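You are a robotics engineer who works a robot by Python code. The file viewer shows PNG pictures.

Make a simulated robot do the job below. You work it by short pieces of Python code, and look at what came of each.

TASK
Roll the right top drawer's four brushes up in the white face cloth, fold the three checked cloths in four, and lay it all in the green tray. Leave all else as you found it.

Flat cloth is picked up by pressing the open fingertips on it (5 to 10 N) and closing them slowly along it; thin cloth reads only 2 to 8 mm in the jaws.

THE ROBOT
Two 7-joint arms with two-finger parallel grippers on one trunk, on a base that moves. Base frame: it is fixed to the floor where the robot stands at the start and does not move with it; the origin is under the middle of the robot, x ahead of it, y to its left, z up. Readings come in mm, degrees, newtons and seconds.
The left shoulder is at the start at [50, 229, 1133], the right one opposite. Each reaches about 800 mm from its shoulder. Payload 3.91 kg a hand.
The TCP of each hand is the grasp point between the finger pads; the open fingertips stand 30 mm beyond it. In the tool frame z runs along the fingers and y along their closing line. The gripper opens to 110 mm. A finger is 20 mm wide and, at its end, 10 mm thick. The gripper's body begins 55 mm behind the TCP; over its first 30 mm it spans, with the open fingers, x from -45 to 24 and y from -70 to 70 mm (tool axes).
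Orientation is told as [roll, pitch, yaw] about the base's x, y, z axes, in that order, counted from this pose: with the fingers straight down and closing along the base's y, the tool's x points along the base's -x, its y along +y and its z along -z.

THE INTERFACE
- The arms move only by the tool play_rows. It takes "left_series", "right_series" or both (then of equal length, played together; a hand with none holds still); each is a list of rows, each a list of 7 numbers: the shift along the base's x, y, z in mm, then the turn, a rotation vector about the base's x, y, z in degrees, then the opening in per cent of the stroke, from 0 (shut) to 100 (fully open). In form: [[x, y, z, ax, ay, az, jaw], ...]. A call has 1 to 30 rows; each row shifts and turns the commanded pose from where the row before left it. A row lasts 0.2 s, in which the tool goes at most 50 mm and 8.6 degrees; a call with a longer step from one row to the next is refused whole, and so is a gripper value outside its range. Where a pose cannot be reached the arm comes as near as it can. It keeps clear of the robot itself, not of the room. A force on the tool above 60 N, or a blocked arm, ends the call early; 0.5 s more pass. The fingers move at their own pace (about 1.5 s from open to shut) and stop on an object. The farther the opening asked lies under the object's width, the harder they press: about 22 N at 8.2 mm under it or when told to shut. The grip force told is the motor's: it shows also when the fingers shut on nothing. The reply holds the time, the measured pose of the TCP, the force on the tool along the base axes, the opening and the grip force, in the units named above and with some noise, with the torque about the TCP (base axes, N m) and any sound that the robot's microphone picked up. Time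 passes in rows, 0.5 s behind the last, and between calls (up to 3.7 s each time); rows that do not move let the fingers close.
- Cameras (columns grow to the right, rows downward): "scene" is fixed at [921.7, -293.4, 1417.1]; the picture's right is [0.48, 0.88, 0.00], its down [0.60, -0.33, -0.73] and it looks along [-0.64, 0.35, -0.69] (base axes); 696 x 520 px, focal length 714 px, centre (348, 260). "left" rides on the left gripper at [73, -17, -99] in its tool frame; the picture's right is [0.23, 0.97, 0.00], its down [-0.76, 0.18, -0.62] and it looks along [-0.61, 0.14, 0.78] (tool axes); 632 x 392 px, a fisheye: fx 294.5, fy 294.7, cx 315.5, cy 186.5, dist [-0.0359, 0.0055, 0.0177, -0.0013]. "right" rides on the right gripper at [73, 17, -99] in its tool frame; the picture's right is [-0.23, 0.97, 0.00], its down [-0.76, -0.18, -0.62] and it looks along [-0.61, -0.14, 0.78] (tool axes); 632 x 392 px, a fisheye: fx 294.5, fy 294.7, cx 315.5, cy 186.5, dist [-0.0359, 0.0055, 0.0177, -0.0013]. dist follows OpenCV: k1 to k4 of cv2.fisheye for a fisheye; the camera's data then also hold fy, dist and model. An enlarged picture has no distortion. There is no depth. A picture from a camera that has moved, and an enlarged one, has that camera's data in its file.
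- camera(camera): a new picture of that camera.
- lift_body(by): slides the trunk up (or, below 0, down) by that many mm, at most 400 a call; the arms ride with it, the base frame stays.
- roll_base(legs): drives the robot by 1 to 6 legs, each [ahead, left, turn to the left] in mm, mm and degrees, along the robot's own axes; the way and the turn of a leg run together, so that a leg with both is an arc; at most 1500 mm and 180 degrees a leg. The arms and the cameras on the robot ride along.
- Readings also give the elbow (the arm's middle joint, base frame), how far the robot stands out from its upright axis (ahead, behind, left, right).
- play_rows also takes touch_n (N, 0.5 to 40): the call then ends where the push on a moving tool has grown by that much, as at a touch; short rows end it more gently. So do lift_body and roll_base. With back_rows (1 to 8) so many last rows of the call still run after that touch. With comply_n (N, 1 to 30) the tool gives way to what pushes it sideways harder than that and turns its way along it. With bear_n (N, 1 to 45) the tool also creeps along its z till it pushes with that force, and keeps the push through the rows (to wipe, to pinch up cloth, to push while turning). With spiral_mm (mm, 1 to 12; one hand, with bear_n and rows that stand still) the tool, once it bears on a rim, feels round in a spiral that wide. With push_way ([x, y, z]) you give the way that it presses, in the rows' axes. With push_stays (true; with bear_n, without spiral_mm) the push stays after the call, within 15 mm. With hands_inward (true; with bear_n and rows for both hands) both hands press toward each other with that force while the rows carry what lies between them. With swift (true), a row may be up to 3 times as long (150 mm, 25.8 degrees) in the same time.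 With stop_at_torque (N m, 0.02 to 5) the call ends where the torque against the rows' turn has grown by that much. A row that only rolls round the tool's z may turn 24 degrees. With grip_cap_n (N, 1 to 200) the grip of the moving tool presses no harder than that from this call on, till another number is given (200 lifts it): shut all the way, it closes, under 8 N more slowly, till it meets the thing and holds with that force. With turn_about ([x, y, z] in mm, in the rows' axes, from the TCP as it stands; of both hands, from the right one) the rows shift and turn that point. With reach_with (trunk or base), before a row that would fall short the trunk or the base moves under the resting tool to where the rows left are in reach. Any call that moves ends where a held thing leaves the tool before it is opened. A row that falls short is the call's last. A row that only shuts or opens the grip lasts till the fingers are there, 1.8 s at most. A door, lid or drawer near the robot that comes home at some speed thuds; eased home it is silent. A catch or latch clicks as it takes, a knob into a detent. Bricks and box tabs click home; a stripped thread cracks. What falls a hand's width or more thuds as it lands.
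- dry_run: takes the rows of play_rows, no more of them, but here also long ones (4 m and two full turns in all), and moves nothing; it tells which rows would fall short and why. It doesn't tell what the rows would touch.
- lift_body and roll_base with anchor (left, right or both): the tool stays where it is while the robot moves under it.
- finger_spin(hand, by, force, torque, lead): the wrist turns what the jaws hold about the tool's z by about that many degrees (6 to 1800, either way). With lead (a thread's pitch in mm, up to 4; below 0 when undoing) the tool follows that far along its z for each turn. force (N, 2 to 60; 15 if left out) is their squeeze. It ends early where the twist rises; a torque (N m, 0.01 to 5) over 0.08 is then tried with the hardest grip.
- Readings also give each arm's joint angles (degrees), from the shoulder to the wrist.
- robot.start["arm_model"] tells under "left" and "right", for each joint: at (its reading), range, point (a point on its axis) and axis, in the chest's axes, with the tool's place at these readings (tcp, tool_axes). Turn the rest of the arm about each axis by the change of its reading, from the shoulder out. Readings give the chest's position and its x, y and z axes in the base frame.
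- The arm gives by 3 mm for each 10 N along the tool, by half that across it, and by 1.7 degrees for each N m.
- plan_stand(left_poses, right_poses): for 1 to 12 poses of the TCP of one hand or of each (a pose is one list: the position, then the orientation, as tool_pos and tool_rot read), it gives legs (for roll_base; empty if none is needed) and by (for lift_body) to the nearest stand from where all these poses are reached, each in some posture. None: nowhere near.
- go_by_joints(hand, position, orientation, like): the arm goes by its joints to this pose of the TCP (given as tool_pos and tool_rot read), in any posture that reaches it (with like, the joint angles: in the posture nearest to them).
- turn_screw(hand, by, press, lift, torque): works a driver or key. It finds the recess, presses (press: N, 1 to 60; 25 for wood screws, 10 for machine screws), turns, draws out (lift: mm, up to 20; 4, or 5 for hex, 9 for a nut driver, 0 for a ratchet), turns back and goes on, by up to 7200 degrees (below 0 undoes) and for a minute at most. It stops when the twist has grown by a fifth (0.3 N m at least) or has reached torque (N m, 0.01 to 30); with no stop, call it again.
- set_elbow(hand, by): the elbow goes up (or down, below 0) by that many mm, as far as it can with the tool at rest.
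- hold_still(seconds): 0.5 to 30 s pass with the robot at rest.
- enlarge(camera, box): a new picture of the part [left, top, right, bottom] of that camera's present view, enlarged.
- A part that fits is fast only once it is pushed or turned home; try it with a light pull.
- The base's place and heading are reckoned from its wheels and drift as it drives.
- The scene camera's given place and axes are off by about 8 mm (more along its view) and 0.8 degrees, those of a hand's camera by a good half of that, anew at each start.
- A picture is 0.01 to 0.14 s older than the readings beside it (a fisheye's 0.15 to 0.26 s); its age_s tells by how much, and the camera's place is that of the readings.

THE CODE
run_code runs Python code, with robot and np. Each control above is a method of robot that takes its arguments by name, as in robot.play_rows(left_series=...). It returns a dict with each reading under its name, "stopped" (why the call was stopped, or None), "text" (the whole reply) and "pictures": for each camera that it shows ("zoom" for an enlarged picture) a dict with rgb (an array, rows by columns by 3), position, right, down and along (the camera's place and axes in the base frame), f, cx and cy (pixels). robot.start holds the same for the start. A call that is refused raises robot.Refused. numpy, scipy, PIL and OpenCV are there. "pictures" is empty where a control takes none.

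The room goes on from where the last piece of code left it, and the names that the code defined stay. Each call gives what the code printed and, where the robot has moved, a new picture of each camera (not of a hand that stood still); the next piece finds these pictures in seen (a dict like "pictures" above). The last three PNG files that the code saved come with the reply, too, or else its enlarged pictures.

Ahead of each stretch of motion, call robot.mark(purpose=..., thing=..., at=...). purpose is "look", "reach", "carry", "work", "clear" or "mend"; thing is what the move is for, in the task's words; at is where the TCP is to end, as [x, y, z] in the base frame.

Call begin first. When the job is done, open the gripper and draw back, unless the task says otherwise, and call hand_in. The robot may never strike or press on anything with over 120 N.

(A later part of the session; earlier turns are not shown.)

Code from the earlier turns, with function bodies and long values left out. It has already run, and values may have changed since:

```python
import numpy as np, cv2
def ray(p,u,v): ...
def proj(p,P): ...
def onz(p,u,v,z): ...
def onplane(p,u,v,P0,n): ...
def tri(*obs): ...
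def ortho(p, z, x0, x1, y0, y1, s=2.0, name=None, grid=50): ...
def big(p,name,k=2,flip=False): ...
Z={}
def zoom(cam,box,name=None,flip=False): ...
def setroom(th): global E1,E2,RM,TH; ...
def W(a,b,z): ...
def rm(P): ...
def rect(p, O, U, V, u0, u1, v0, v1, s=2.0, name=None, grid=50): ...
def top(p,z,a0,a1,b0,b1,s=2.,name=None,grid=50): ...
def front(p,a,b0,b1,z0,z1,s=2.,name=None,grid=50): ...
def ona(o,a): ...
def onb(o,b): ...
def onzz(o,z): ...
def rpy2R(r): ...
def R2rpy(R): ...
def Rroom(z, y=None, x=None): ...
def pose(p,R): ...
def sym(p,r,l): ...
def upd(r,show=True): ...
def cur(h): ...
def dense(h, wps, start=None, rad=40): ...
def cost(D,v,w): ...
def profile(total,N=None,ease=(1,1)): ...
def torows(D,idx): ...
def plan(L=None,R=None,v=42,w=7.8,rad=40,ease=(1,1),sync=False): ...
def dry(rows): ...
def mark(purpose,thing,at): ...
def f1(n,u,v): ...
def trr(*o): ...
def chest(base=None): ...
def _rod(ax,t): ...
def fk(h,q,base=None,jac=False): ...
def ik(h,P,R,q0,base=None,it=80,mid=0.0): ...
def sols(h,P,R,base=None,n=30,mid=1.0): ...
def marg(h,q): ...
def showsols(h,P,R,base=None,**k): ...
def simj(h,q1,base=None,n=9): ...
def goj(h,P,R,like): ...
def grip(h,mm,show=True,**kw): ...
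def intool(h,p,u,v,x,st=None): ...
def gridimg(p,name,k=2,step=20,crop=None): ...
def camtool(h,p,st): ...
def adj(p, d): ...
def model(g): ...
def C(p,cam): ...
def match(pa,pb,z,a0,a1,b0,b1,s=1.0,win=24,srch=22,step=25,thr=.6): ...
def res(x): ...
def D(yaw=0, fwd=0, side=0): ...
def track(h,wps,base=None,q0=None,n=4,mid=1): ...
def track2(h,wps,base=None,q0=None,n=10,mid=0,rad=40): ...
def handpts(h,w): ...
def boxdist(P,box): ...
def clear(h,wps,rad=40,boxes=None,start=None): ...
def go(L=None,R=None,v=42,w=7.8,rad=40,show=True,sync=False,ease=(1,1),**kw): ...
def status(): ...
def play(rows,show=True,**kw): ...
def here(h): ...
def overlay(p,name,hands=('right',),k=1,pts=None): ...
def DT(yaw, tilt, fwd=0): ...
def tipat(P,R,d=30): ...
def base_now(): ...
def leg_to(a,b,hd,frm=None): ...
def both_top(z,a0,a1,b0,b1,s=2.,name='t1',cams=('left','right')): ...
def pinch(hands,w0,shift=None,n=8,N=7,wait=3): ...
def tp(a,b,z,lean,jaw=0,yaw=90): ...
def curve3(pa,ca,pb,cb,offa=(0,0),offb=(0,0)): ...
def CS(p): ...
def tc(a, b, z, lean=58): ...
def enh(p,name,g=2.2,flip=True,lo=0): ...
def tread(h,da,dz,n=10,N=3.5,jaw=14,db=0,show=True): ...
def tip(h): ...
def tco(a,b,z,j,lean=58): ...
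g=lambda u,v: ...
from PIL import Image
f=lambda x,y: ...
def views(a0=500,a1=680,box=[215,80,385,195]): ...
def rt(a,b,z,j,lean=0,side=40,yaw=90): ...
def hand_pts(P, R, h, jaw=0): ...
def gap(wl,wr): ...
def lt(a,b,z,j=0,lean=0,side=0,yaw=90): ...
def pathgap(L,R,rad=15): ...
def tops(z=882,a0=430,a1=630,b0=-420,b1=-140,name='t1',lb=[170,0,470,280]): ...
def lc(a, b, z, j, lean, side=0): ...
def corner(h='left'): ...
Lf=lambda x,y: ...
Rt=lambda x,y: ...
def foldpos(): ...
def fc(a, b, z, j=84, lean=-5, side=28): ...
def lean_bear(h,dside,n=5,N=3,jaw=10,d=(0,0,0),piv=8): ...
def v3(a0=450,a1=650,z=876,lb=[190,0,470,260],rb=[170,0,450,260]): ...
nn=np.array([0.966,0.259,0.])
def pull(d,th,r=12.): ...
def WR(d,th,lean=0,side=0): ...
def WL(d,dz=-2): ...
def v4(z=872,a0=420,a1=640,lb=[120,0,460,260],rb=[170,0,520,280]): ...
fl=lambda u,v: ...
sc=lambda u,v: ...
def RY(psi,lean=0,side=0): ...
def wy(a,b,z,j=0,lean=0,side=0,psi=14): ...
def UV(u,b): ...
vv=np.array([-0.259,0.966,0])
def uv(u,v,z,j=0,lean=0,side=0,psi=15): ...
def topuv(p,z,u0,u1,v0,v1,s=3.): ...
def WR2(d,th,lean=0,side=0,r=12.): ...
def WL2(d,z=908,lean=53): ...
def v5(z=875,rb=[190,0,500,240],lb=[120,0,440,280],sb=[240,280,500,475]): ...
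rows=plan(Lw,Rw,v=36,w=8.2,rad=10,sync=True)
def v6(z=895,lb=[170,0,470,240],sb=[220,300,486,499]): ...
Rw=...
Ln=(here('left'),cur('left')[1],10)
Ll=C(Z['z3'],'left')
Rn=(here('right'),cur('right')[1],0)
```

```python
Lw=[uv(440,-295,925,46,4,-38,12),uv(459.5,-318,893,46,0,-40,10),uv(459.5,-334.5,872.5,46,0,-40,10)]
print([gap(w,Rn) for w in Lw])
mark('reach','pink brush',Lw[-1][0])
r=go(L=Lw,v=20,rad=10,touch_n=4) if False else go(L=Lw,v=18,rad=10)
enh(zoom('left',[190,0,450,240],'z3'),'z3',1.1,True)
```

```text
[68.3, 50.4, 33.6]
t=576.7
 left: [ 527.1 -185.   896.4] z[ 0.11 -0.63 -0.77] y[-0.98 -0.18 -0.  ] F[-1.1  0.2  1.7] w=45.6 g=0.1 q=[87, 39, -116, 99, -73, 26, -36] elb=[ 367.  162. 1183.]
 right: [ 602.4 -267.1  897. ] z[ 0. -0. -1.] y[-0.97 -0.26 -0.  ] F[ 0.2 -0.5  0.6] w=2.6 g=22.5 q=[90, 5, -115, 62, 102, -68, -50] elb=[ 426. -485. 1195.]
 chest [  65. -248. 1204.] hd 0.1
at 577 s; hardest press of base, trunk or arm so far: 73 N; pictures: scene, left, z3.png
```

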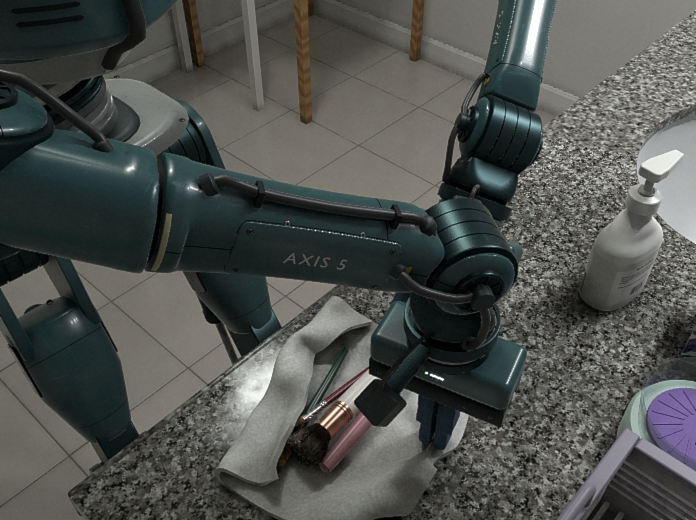

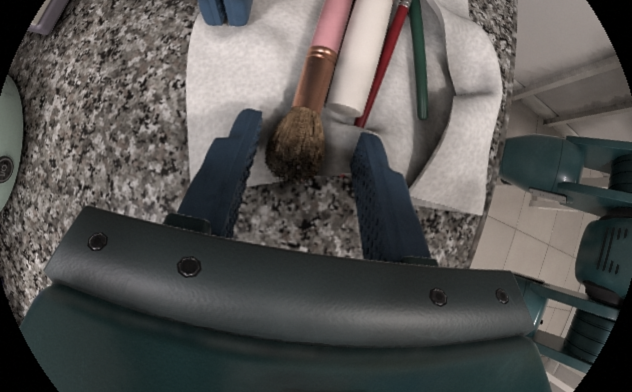

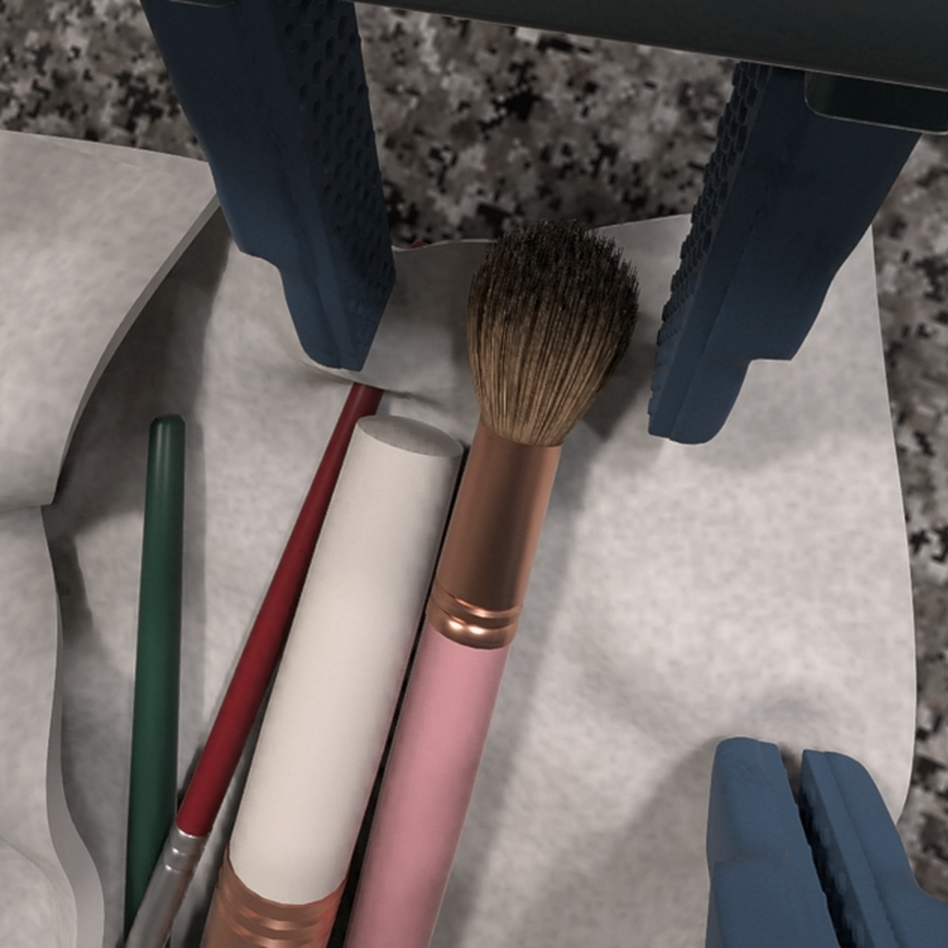

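```python
r=play({'left_series':[[0,0,2.5,0,0,0,40/1.1],[0,0,0,0,0,0,24/1.1]]})
mark('carry','pink brush',uv(478,-350,875,24,0,-40,3)[0])
Lw=[uv(463,-338,879,24,0,-41,9),uv(477,-349,879,24,0,-41,4),uv(478,-350,875.5,24,0,-40,3)]
print([gap(w,Rn) for w in Lw])
enh(zoom('left',[190,0,450,240],'z3'),'z3',1.1,True)
```

```text
t=577.6
 left: [ 526.5 -185.1  897.8] z[ 0.11 -0.63 -0.77] y[-0.98 -0.18  0.  ] F[-1.  -0.1  0.4] w=25.2 g=3.2 q=[88, 39, -116, 100, -73, 26, -35] elb=[ 366.  161. 1184.]
 right: [ 602.4 -267.2  896.9] z[ 0. -0. -1.] y[-0.97 -0.26 -0.  ] F[ 0.2 -0.4  0.7] w=2.6 g=21.8 q=[90, 5, -115, 62, 102, -68, -50] elb=[ 426. -485. 1195.]
 chest [  65. -248. 1204.] hd 0.1
[31.4, 16.9, 13.4]
at 578 s; hardest press of base, trunk or arm so far: 73 N; pictures: scene, left, z3.png
```

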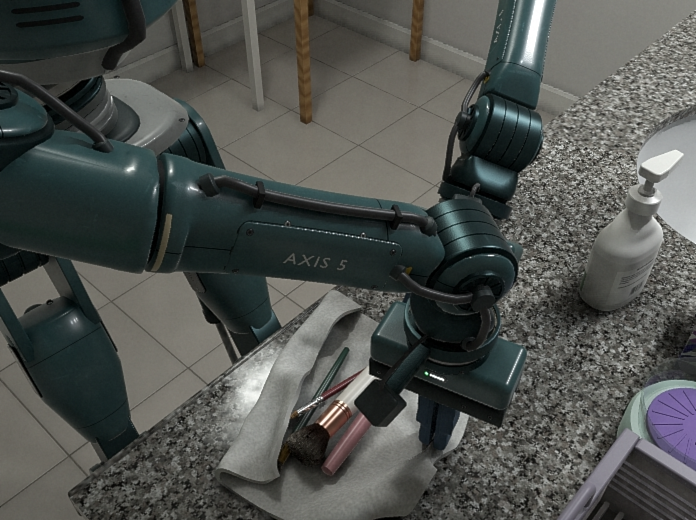

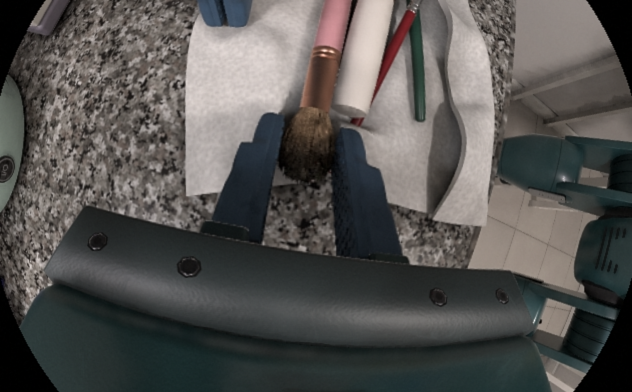

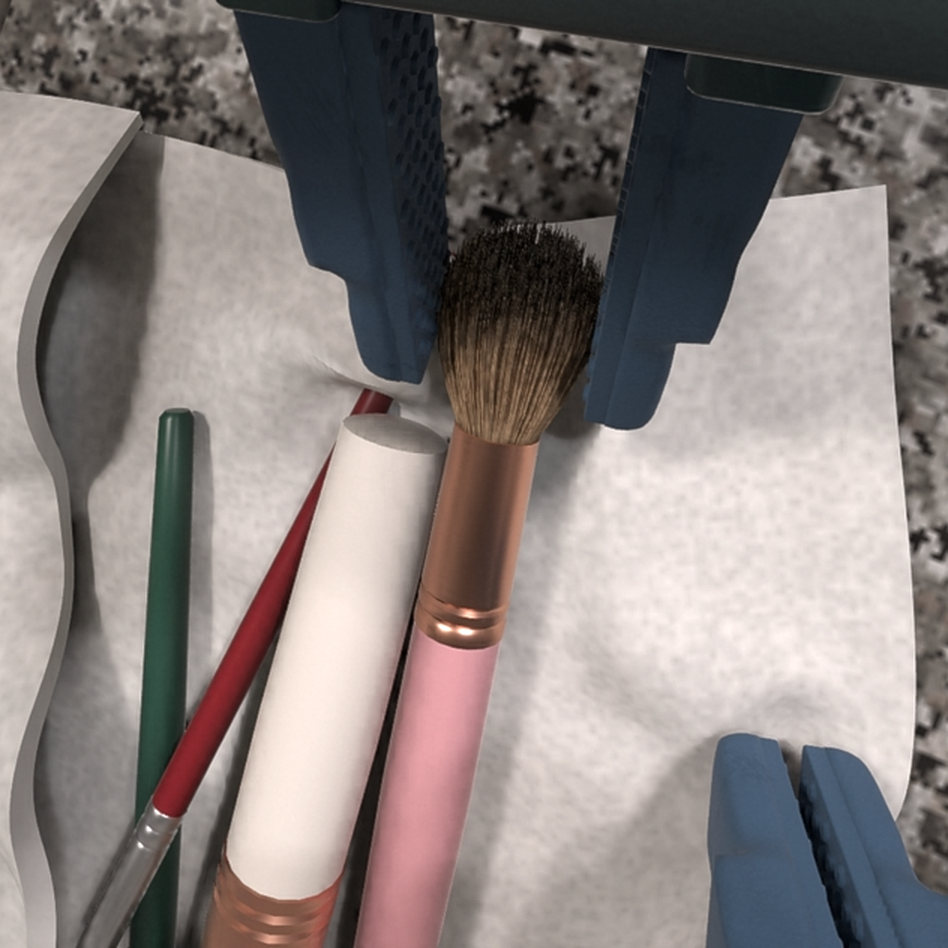

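```python
Ln=(here('left'),cur('left')[1],25)
Rw=[uv(512,-416,895,16,0,3,14),uv(460,-430,925,20,0,8,5),uv(398,-425,905,22,0,4,-8)]
print([gap(Ln,w) for w in Rw])
Q,E=track2('right',Rw); print(Q[::10].round(),np.abs(E).max())
mark('reach','red brush',Rw[-1][0])
r=play({'right_series':[[0,0,0,0,0,0,16/1.1]]},show=False)
r=go(R=Rw,v=25,rad=15)
def v7(z=873,rb=[190,0,470,240],lb=[230,0,490,200]):
    pl=C(zoom('left',lb),'left'); pr=C(zoom('right',rb),'right')
    enh(zoom('right',rb,'z1'),'z1',1.15,True); enh(zoom('left',lb,'z3'),'z3',1.1,True)
    Image.fromarray(np.vstack([topuv(pl,z,340,480,-530,-300,4.),topuv(pr,z,340,480,-530,-300,4.)])).save('t1.png')
    for h in('left','right'): t=tip(h); print(h,'u,v,z',round(t@nn,1),round(t@vv,1),t[2].round(1))
v7()
```

```text
[38.5, 59.8, 67.7]
[[  90.    5. -115.   62.  102.  -68.  -50.]
 [  93.    9. -113.   68.  104.  -68.  -49.]
 [  97.   21. -113.   87.  103.  -64.  -34.]
 [ 101.   23. -118.  102.   96.  -61.   -7.]] 0.11916683840917394
t=580.3
 left: [ 526.6 -185.2  897.8] z[ 0.11 -0.63 -0.77] y[-0.98 -0.18 -0.  ] F[-0.9 -0.1  0.2] w=25.0 g=2.5 q=[88, 39, -116, 100, -73, 26, -35] elb=[ 366.  161. 1184.]
 right: [ 494.7 -309.3  935.4] z[ 0.01  0.07 -1.  ] y[-0.99  0.14  0.  ] F[ 0.1 -0.3  0. ] w=21.6 g=0.0 q=[102, 23, -119, 102, 97, -60, -7] elb=[ 404. -579. 1254.]
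 chest [  65. -248. 1204.] hd 0.1
left u,v,z 459.1 -334.3 874.7
right u,v,z 398.5 -424.9 905.5
at 580 s; hardest press of base, trunk or arm so far: 73 N; pictures: scene, right, z1.png, z3.png, t1.png
```

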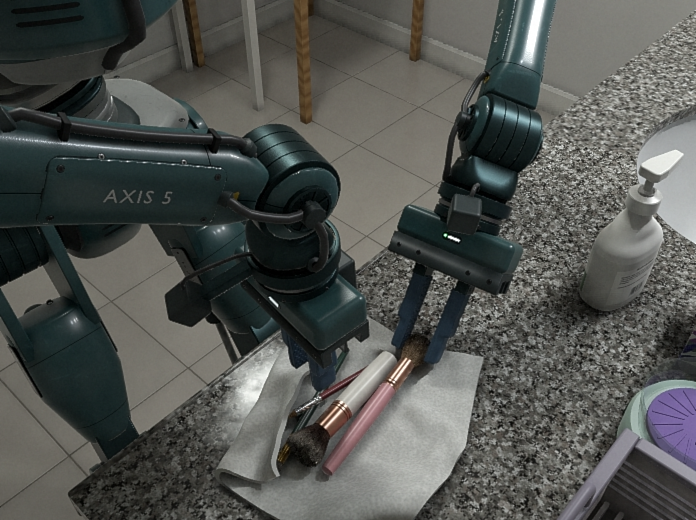

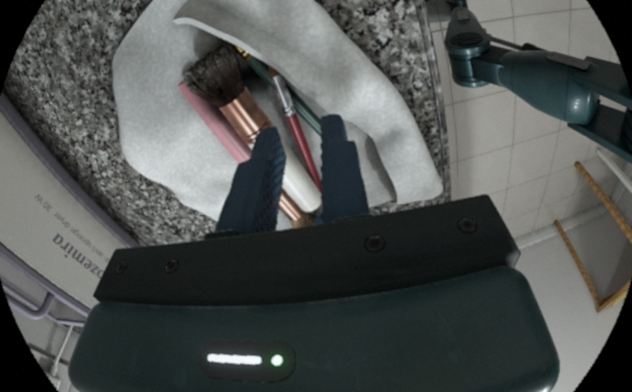

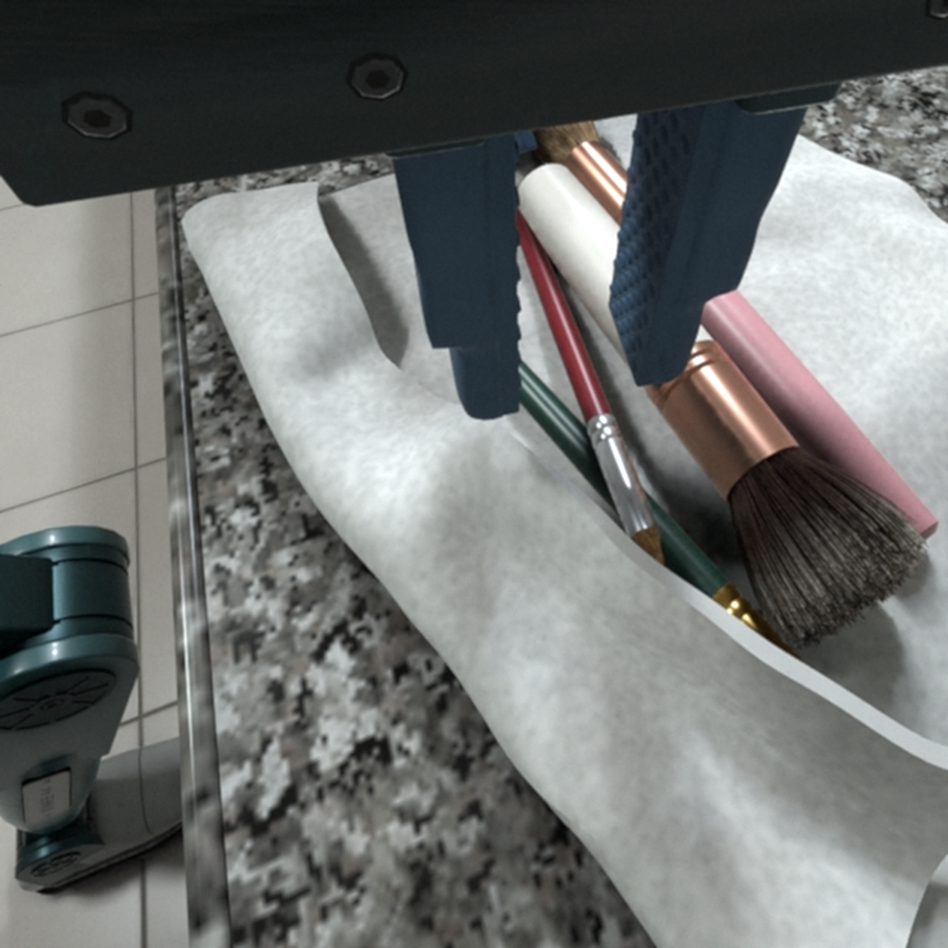

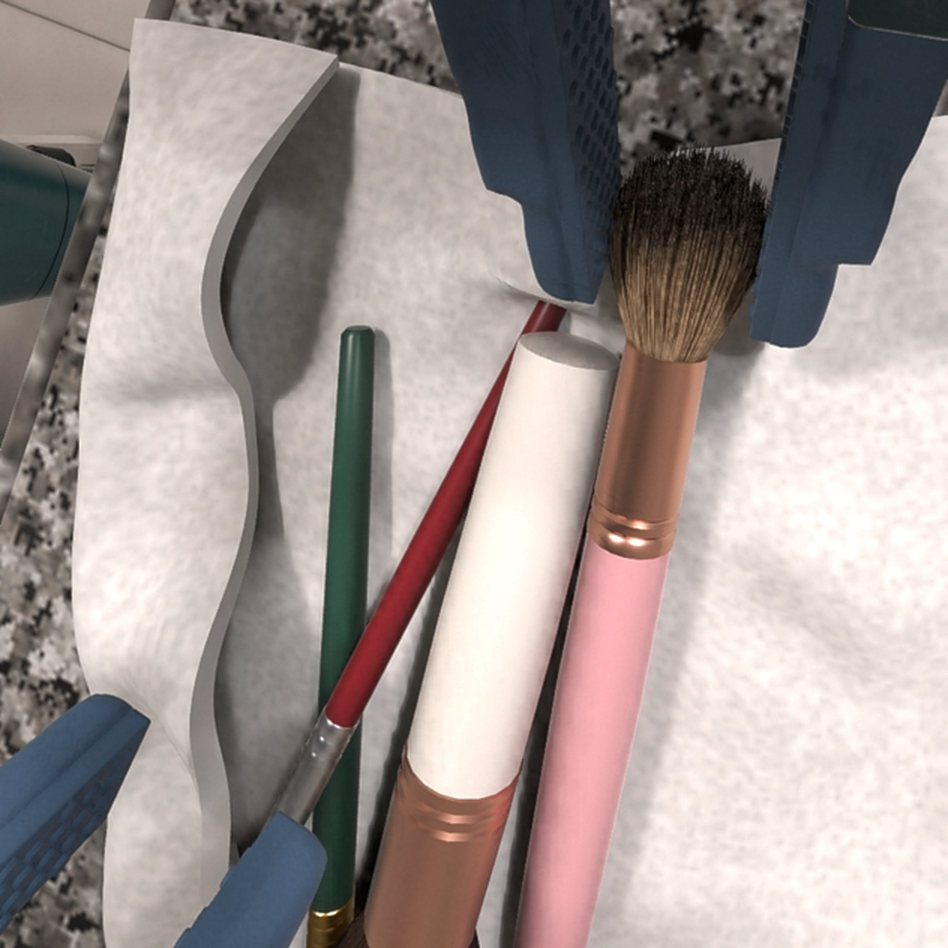

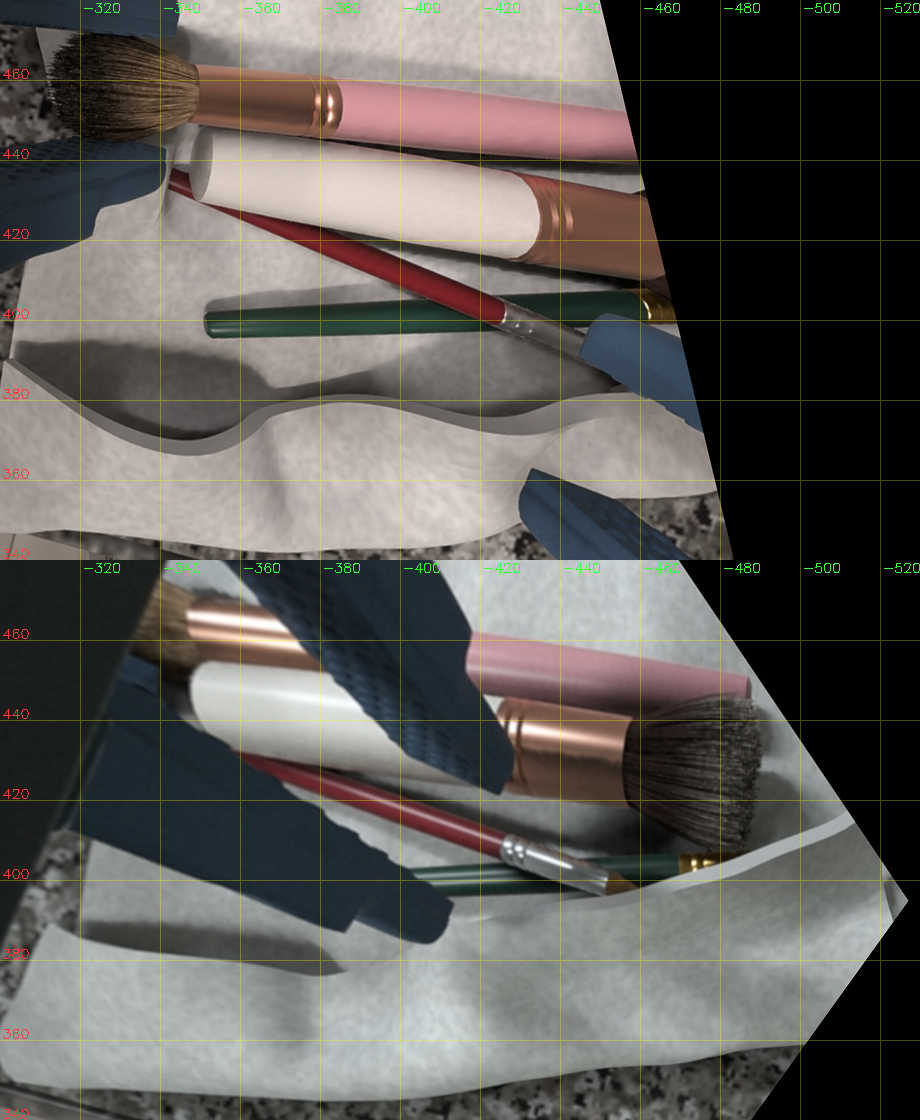

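```python
status()
```

```text
t=580.3
 left: [ 526.6 -185.2  897.8] z[ 0.11 -0.63 -0.77] y[-0.98 -0.18 -0.  ] F[-0.9 -0.1  0.2] w=25.0 g=2.5 q=[88, 39, -116, 100, -73, 26, -35] elb=[ 366.  161. 1184.]
 right: [ 494.7 -309.3  935.4] z[ 0.01  0.07 -1.  ] y[-0.99  0.14  0.  ] F[ 0.1 -0.3  0. ] w=21.6 g=0.0 q=[102, 23, -119, 102, 97, -60, -7] elb=[ 404. -579. 1254.]
 chest [  65. -248. 1204.] hd 0.1
at 580 s; hardest press of base, trunk or arm so far: 73 N; pictures: none, as the robot has not moved
```

```python
v7()
```

```text
left u,v,z 459.1 -334.3 874.7
right u,v,z 398.5 -424.9 905.5
at 580 s; hardest press of base, trunk or arm so far: 73 N; pictures: z1.png, z3.png, t1.png
```

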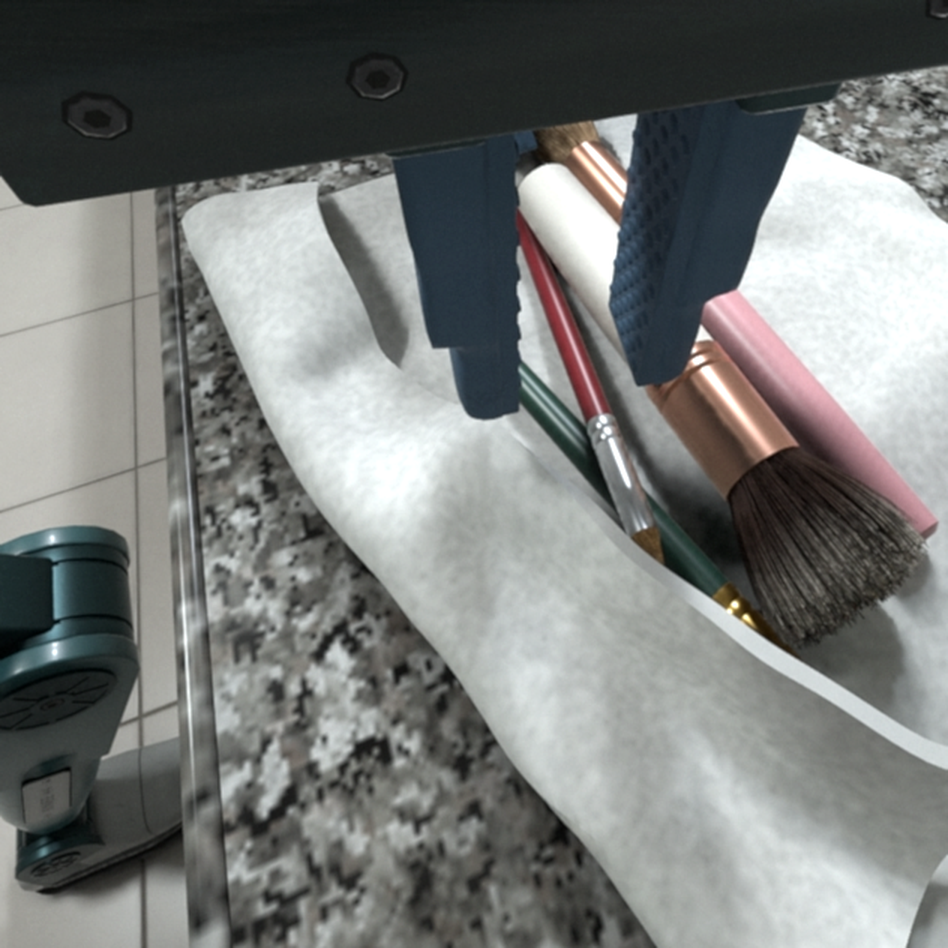

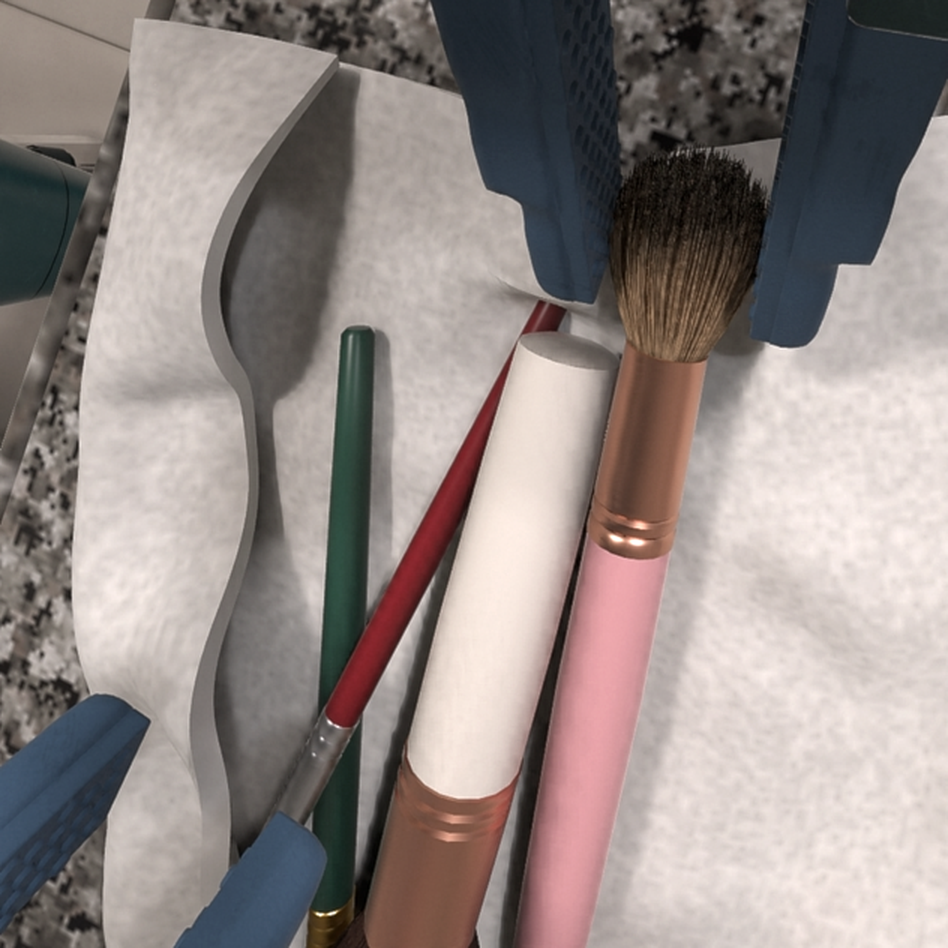

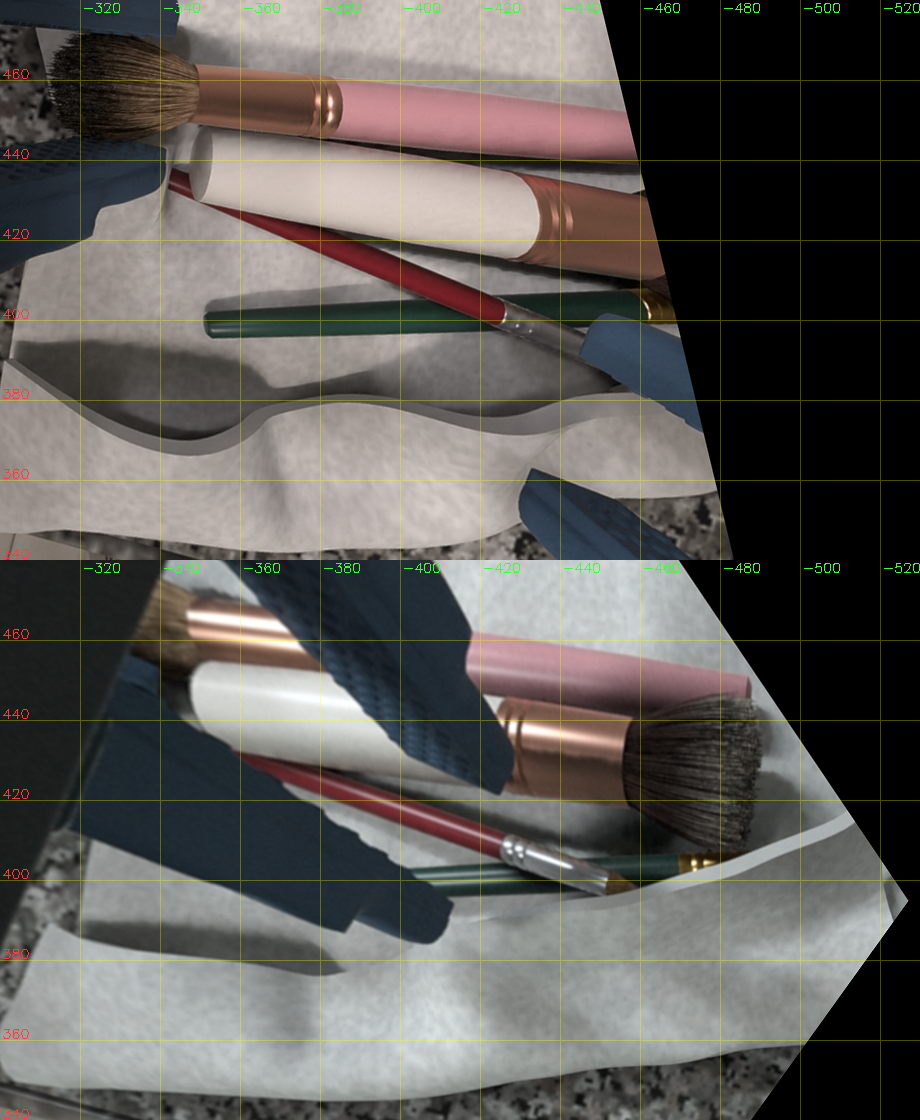

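```python
wR=uv(406,-433,871.3,15.5,0,4,-7)
print(pathgap([(here('left'),cur('left')[1],25)],[wR],20))
mark('mend','red brush',wR[0])
go(R=[uv(405,-432,890,15.5,0,4,-7),wR],v=14,rad=8)
v7()
```

```text
[67.4, 67.5, 67.8, 68.0, 68.4, 68.7, 69.1, 69.4, 69.6, 69.9, 70.2, 70.6, 71.0, 71.4, 71.6, 71.8, 72.2, 72.5, 72.9, 73.3, 73.8]
t=581.8
 left: [ 526.6 -185.2  898. ] z[ 0.11 -0.63 -0.77] y[-0.98 -0.18 -0.  ] F[-0.9 -0.1  0.2] w=24.5 g=2.4 q=[88, 39, -117, 100, -73, 26, -35] elb=[ 366.  161. 1184.]
 right: [ 503.8 -315.1  901.1] z[ 0.01  0.07 -1.  ] y[-0.99  0.12  0.  ] F[-0.  -0.3  0.9] w=15.5 g=0.1 q=[97, 22, -120, 98, 94, -58, -10] elb=[ 408. -577. 1231.]
 chest [  65. -248. 1204.] hd 0.1
left u,v,z 459.1 -334.3 874.9
right u,v,z 405.8 -432.8 871.2
at 582 s; hardest press of base, trunk or arm so far: 73 N; pictures: scene, right, z1.png, z3.png, t1.png
```

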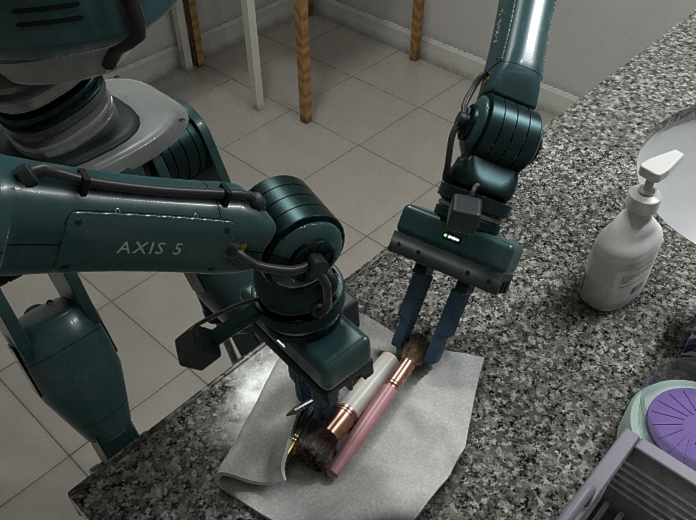

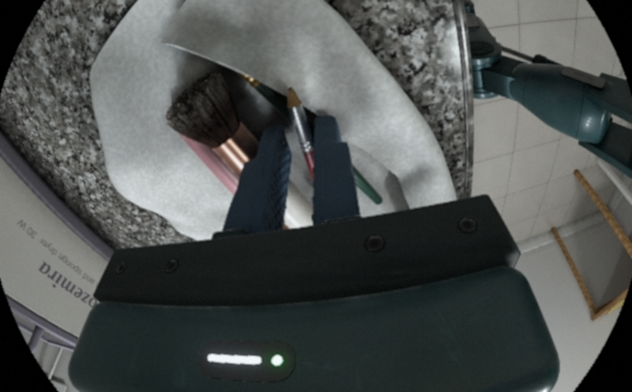

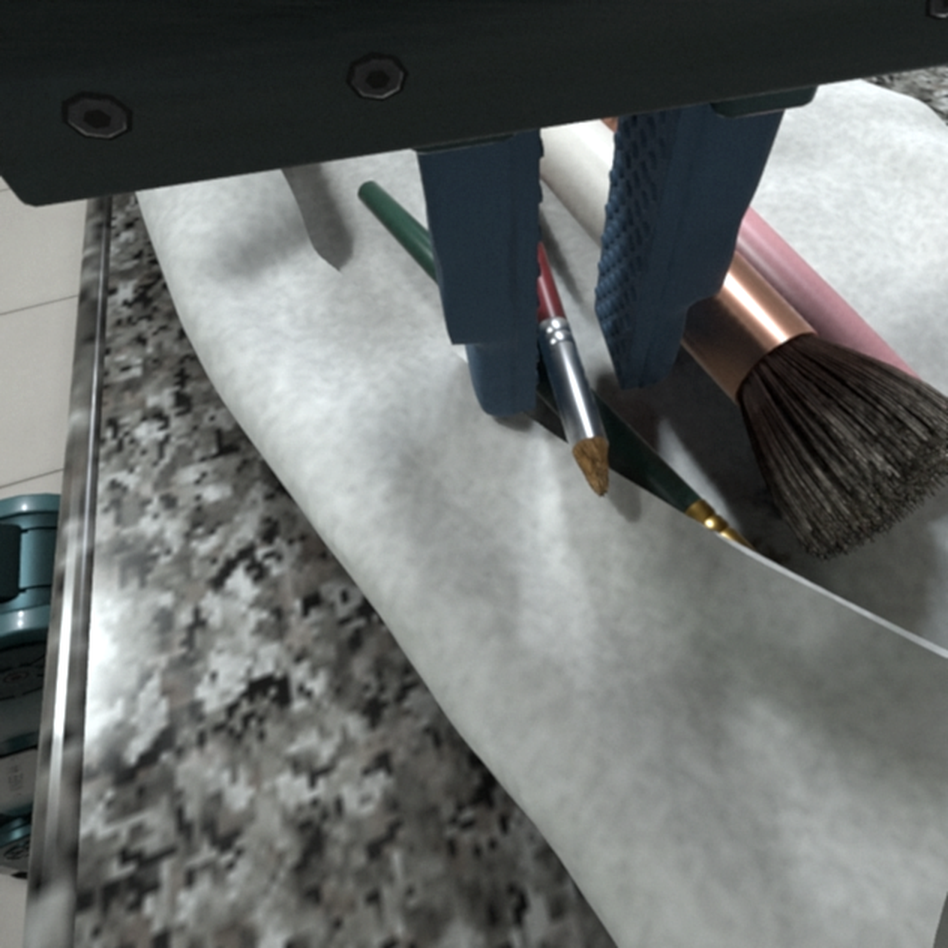

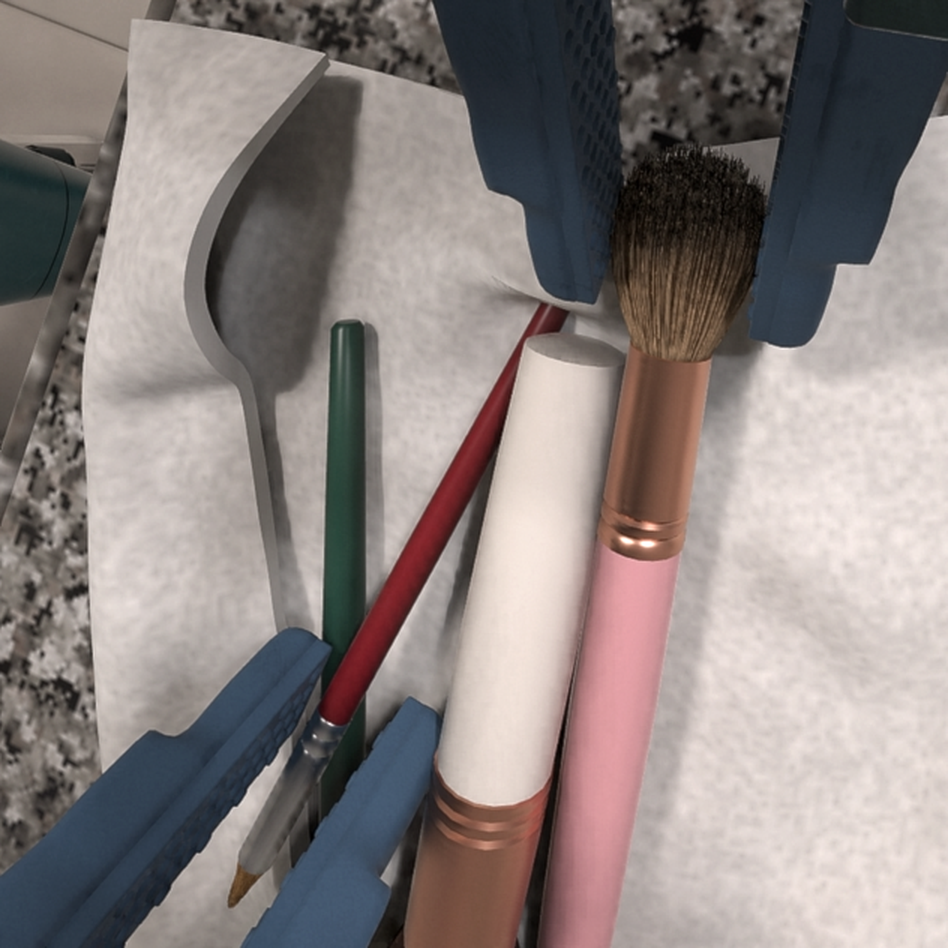

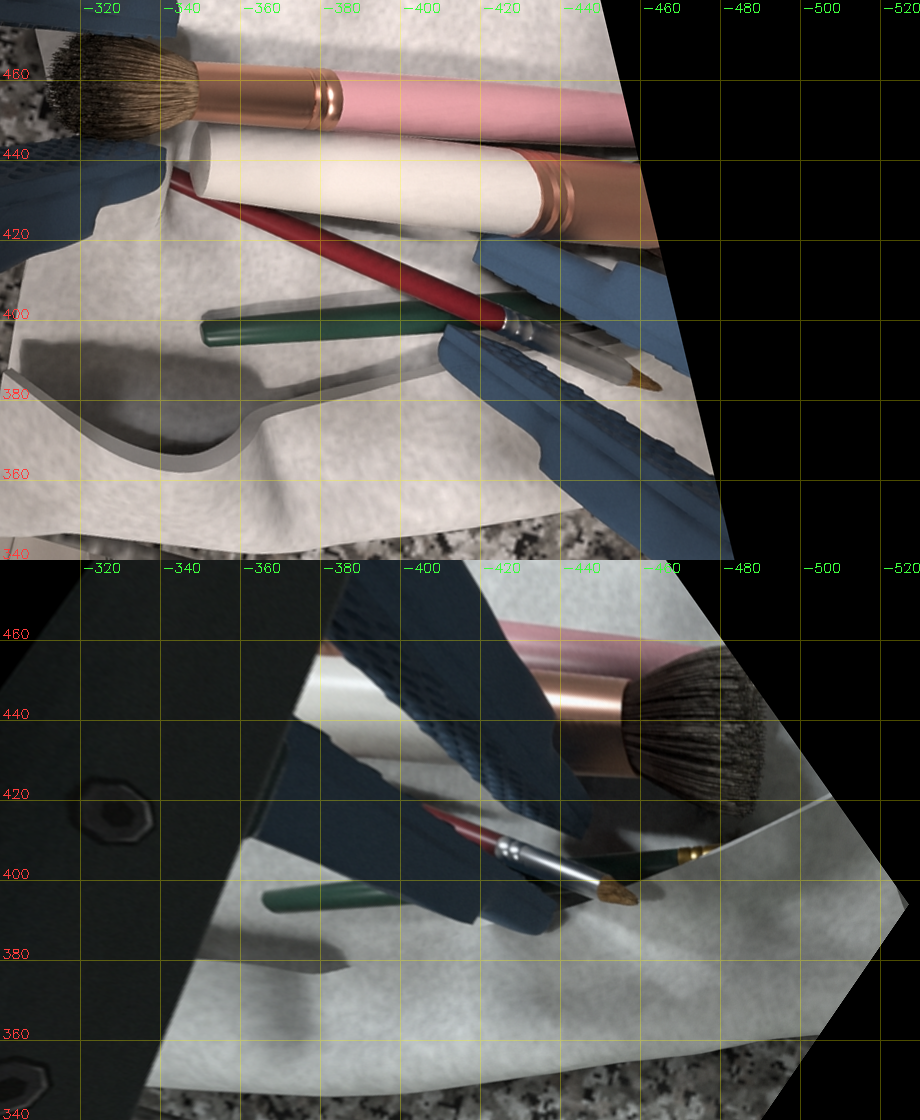

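```python
play({'right_series':[[0,0,0.6,0,0,0,0]]})
play({'right_series':[[0,0,0,0,0,0,0]]*2},show=True)
v7()
```

```text
t=582.8
 left: [ 526.7 -185.2  897.8] z[ 0.11 -0.63 -0.77] y[-0.98 -0.18 -0.  ] F[-0.8 -0.2  0.2] w=24.5 g=2.0 q=[88, 39, -116, 100, -73, 26, -35] elb=[ 366.  161. 1184.]
 right: [ 503.9 -315.   901.4] z[ 0.01  0.07 -1.  ] y[-0.99  0.12  0.  ] F[-0.  -0.1  1.3] w=5.4 g=21.9 q=[97, 22, -120, 98, 94, -58, -10] elb=[ 408. -577. 1231.]
 chest [  65. -248. 1204.] hd 0.1
t=583.3
 left: [ 526.7 -185.2  897.9] z[ 0.11 -0.63 -0.77] y[-0.98 -0.18 -0.  ] F[-0.8 -0.1  0.1] w=24.5 g=2.0 q=[88, 39, -116, 100, -73, 26, -35] elb=[ 366.  161. 1184.]
 right: [ 503.9 -315.   901.4] z[ 0.01  0.07 -1.  ] y[-0.99  0.12  0.  ] F[-0.2 -0.3  1.2] w=5.4 g=21.9 q=[97, 22, -120, 98, 94, -58, -10] elb=[ 408. -577. 1231.]
 chest [  65. -248. 1204.] hd 0.1
left u,v,z 459.2 -334.5 874.8
right u,v,z 405.9 -432.8 871.5
at 583 s; hardest press of base, trunk or arm so far: 73 N; pictures: scene, right, z1.png, z3.png, t1.png
```

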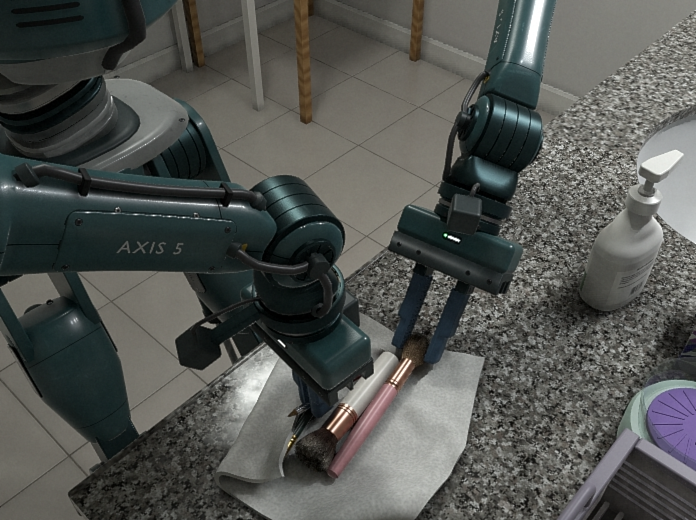

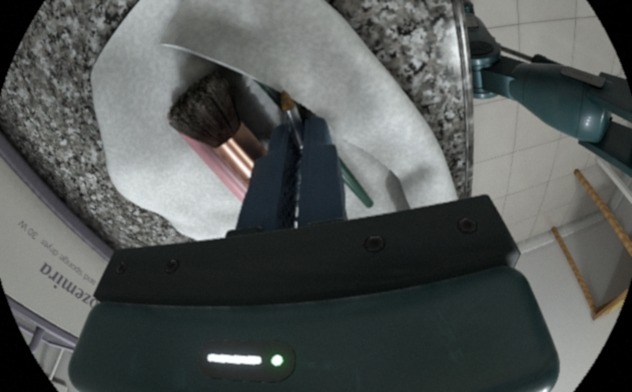

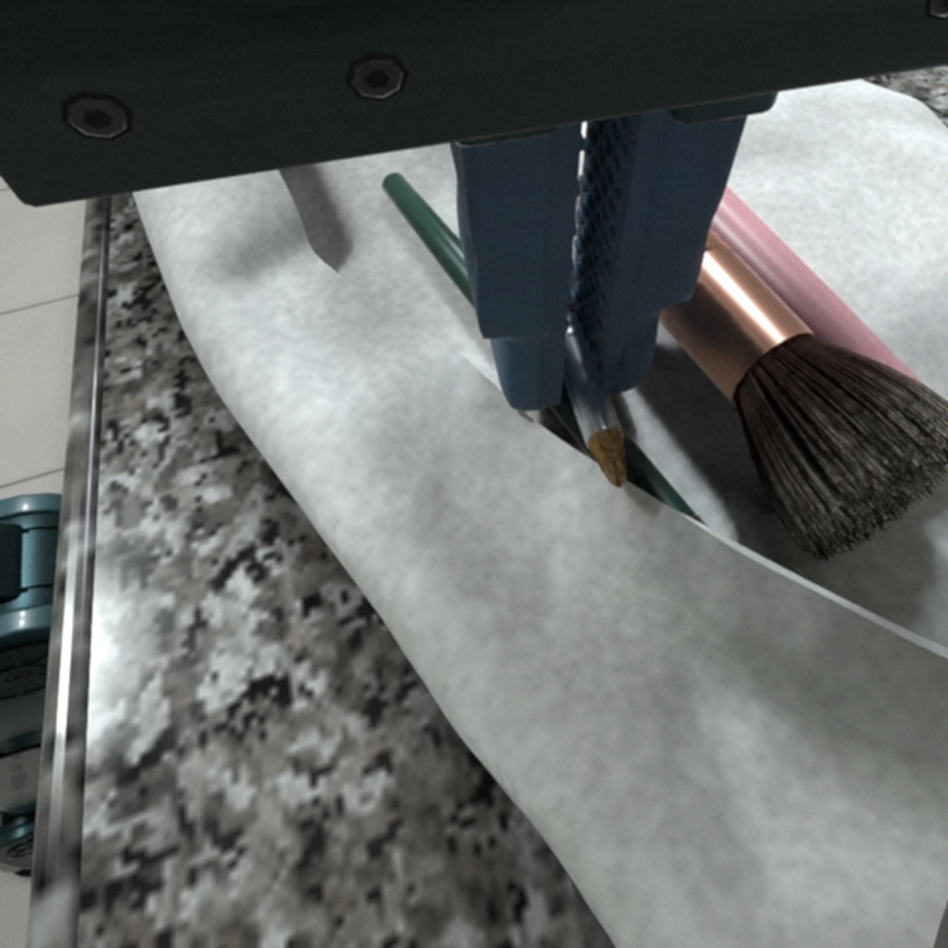

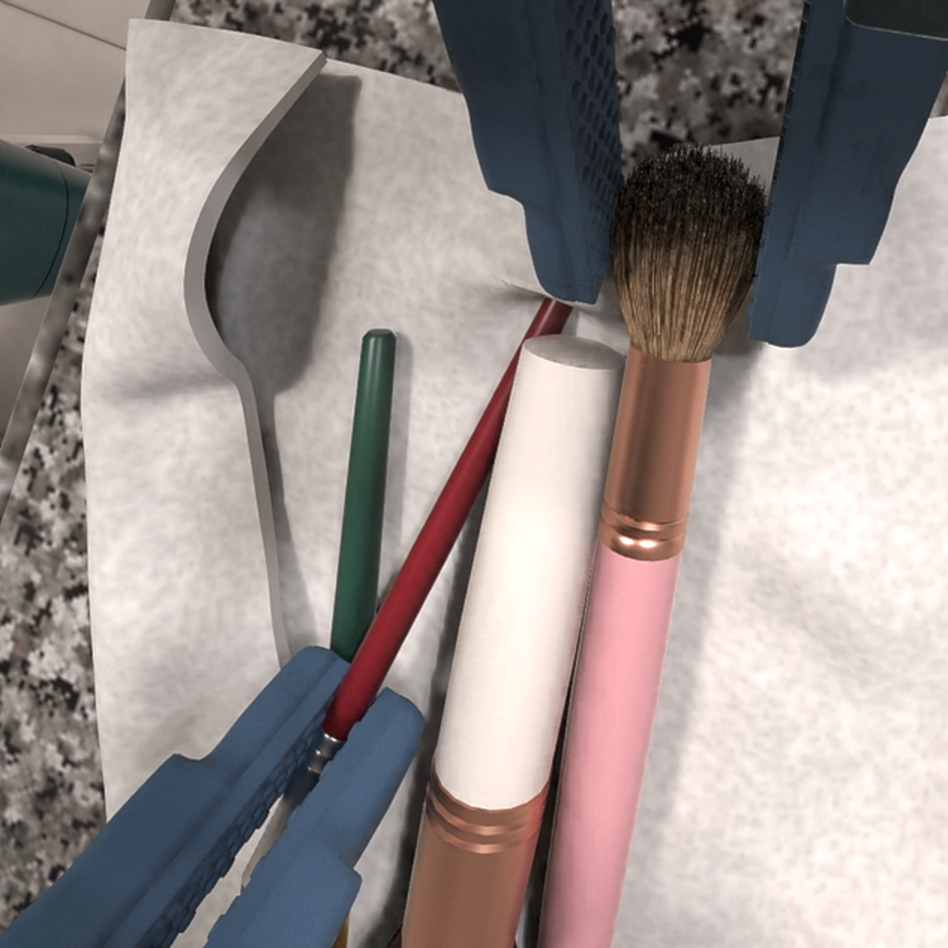

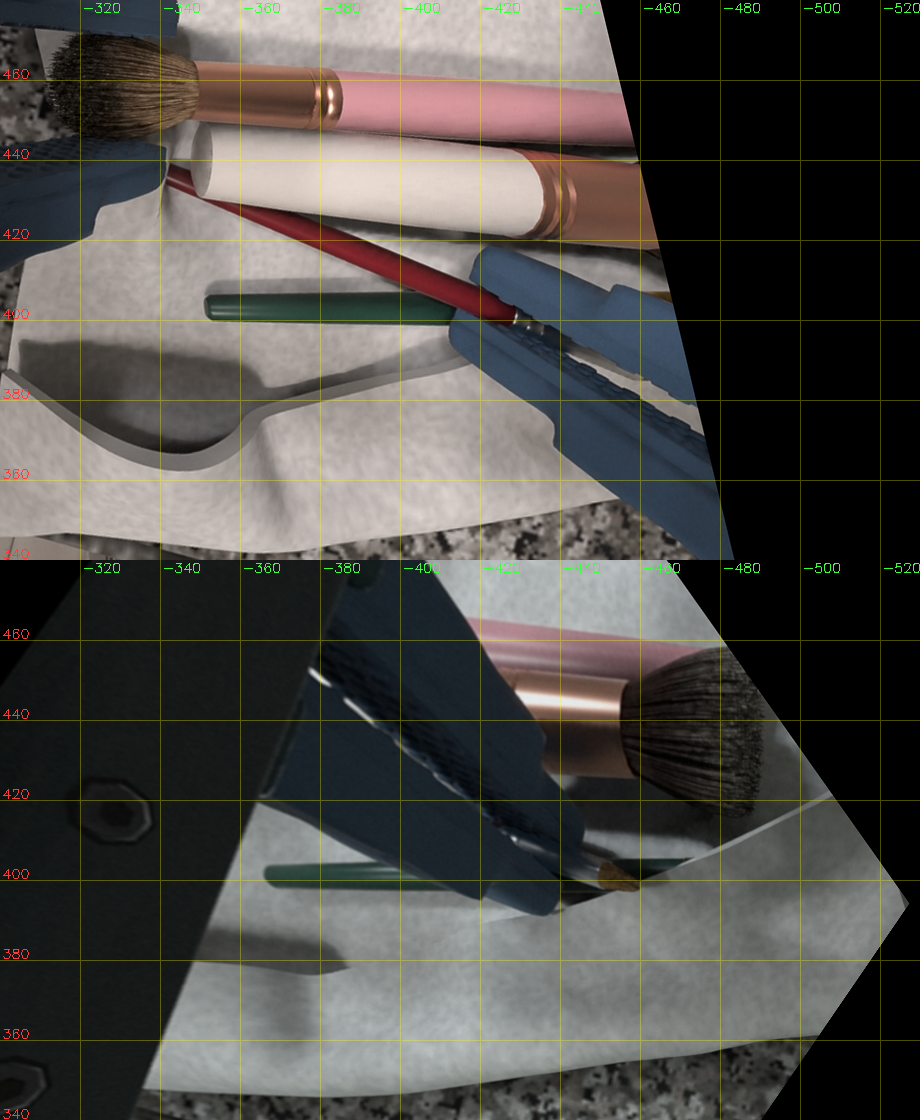

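```python
t0=tip('right'); d=np.array([-0.118,-0.993,0])
w1=t0+d*14+[0,0,7]; w2=t0+d*46+[0,0,13]
mark('mend','red brush',w2+[0,0,30])
go(R=[wy(*w1,0,0,1,-7),wy(*w2,0,0,0,-7)],v=9,rad=8)
v7()
```

```text
t=585.2
 left: [ 526.6 -185.2  897.8] z[ 0.11 -0.63 -0.77] y[-0.98 -0.18 -0.  ] F[-0.8 -0.1  0.2] w=24.5 g=1.4 q=[88, 39, -116, 100, -73, 26, -35] elb=[ 367.  161. 1183.]
 right: [ 499.3 -359.   914.1] z[ 0.01  0.   -1.  ] y[-0.99  0.12 -0.01] F[0.  0.  0.3] w=5.4 g=21.5 q=[102, 27, -123, 103, 94, -61, -12] elb=[ 396. -603. 1248.]
 chest [  65. -248. 1202.] hd 0.1
left u,v,z 459.1 -334.3 874.7
right u,v,z 389.6 -476.0 884.1
at 586 s; hardest press of base, trunk or arm so far: 73 N; pictures: scene, right, z1.png, z3.png, t1.png
```

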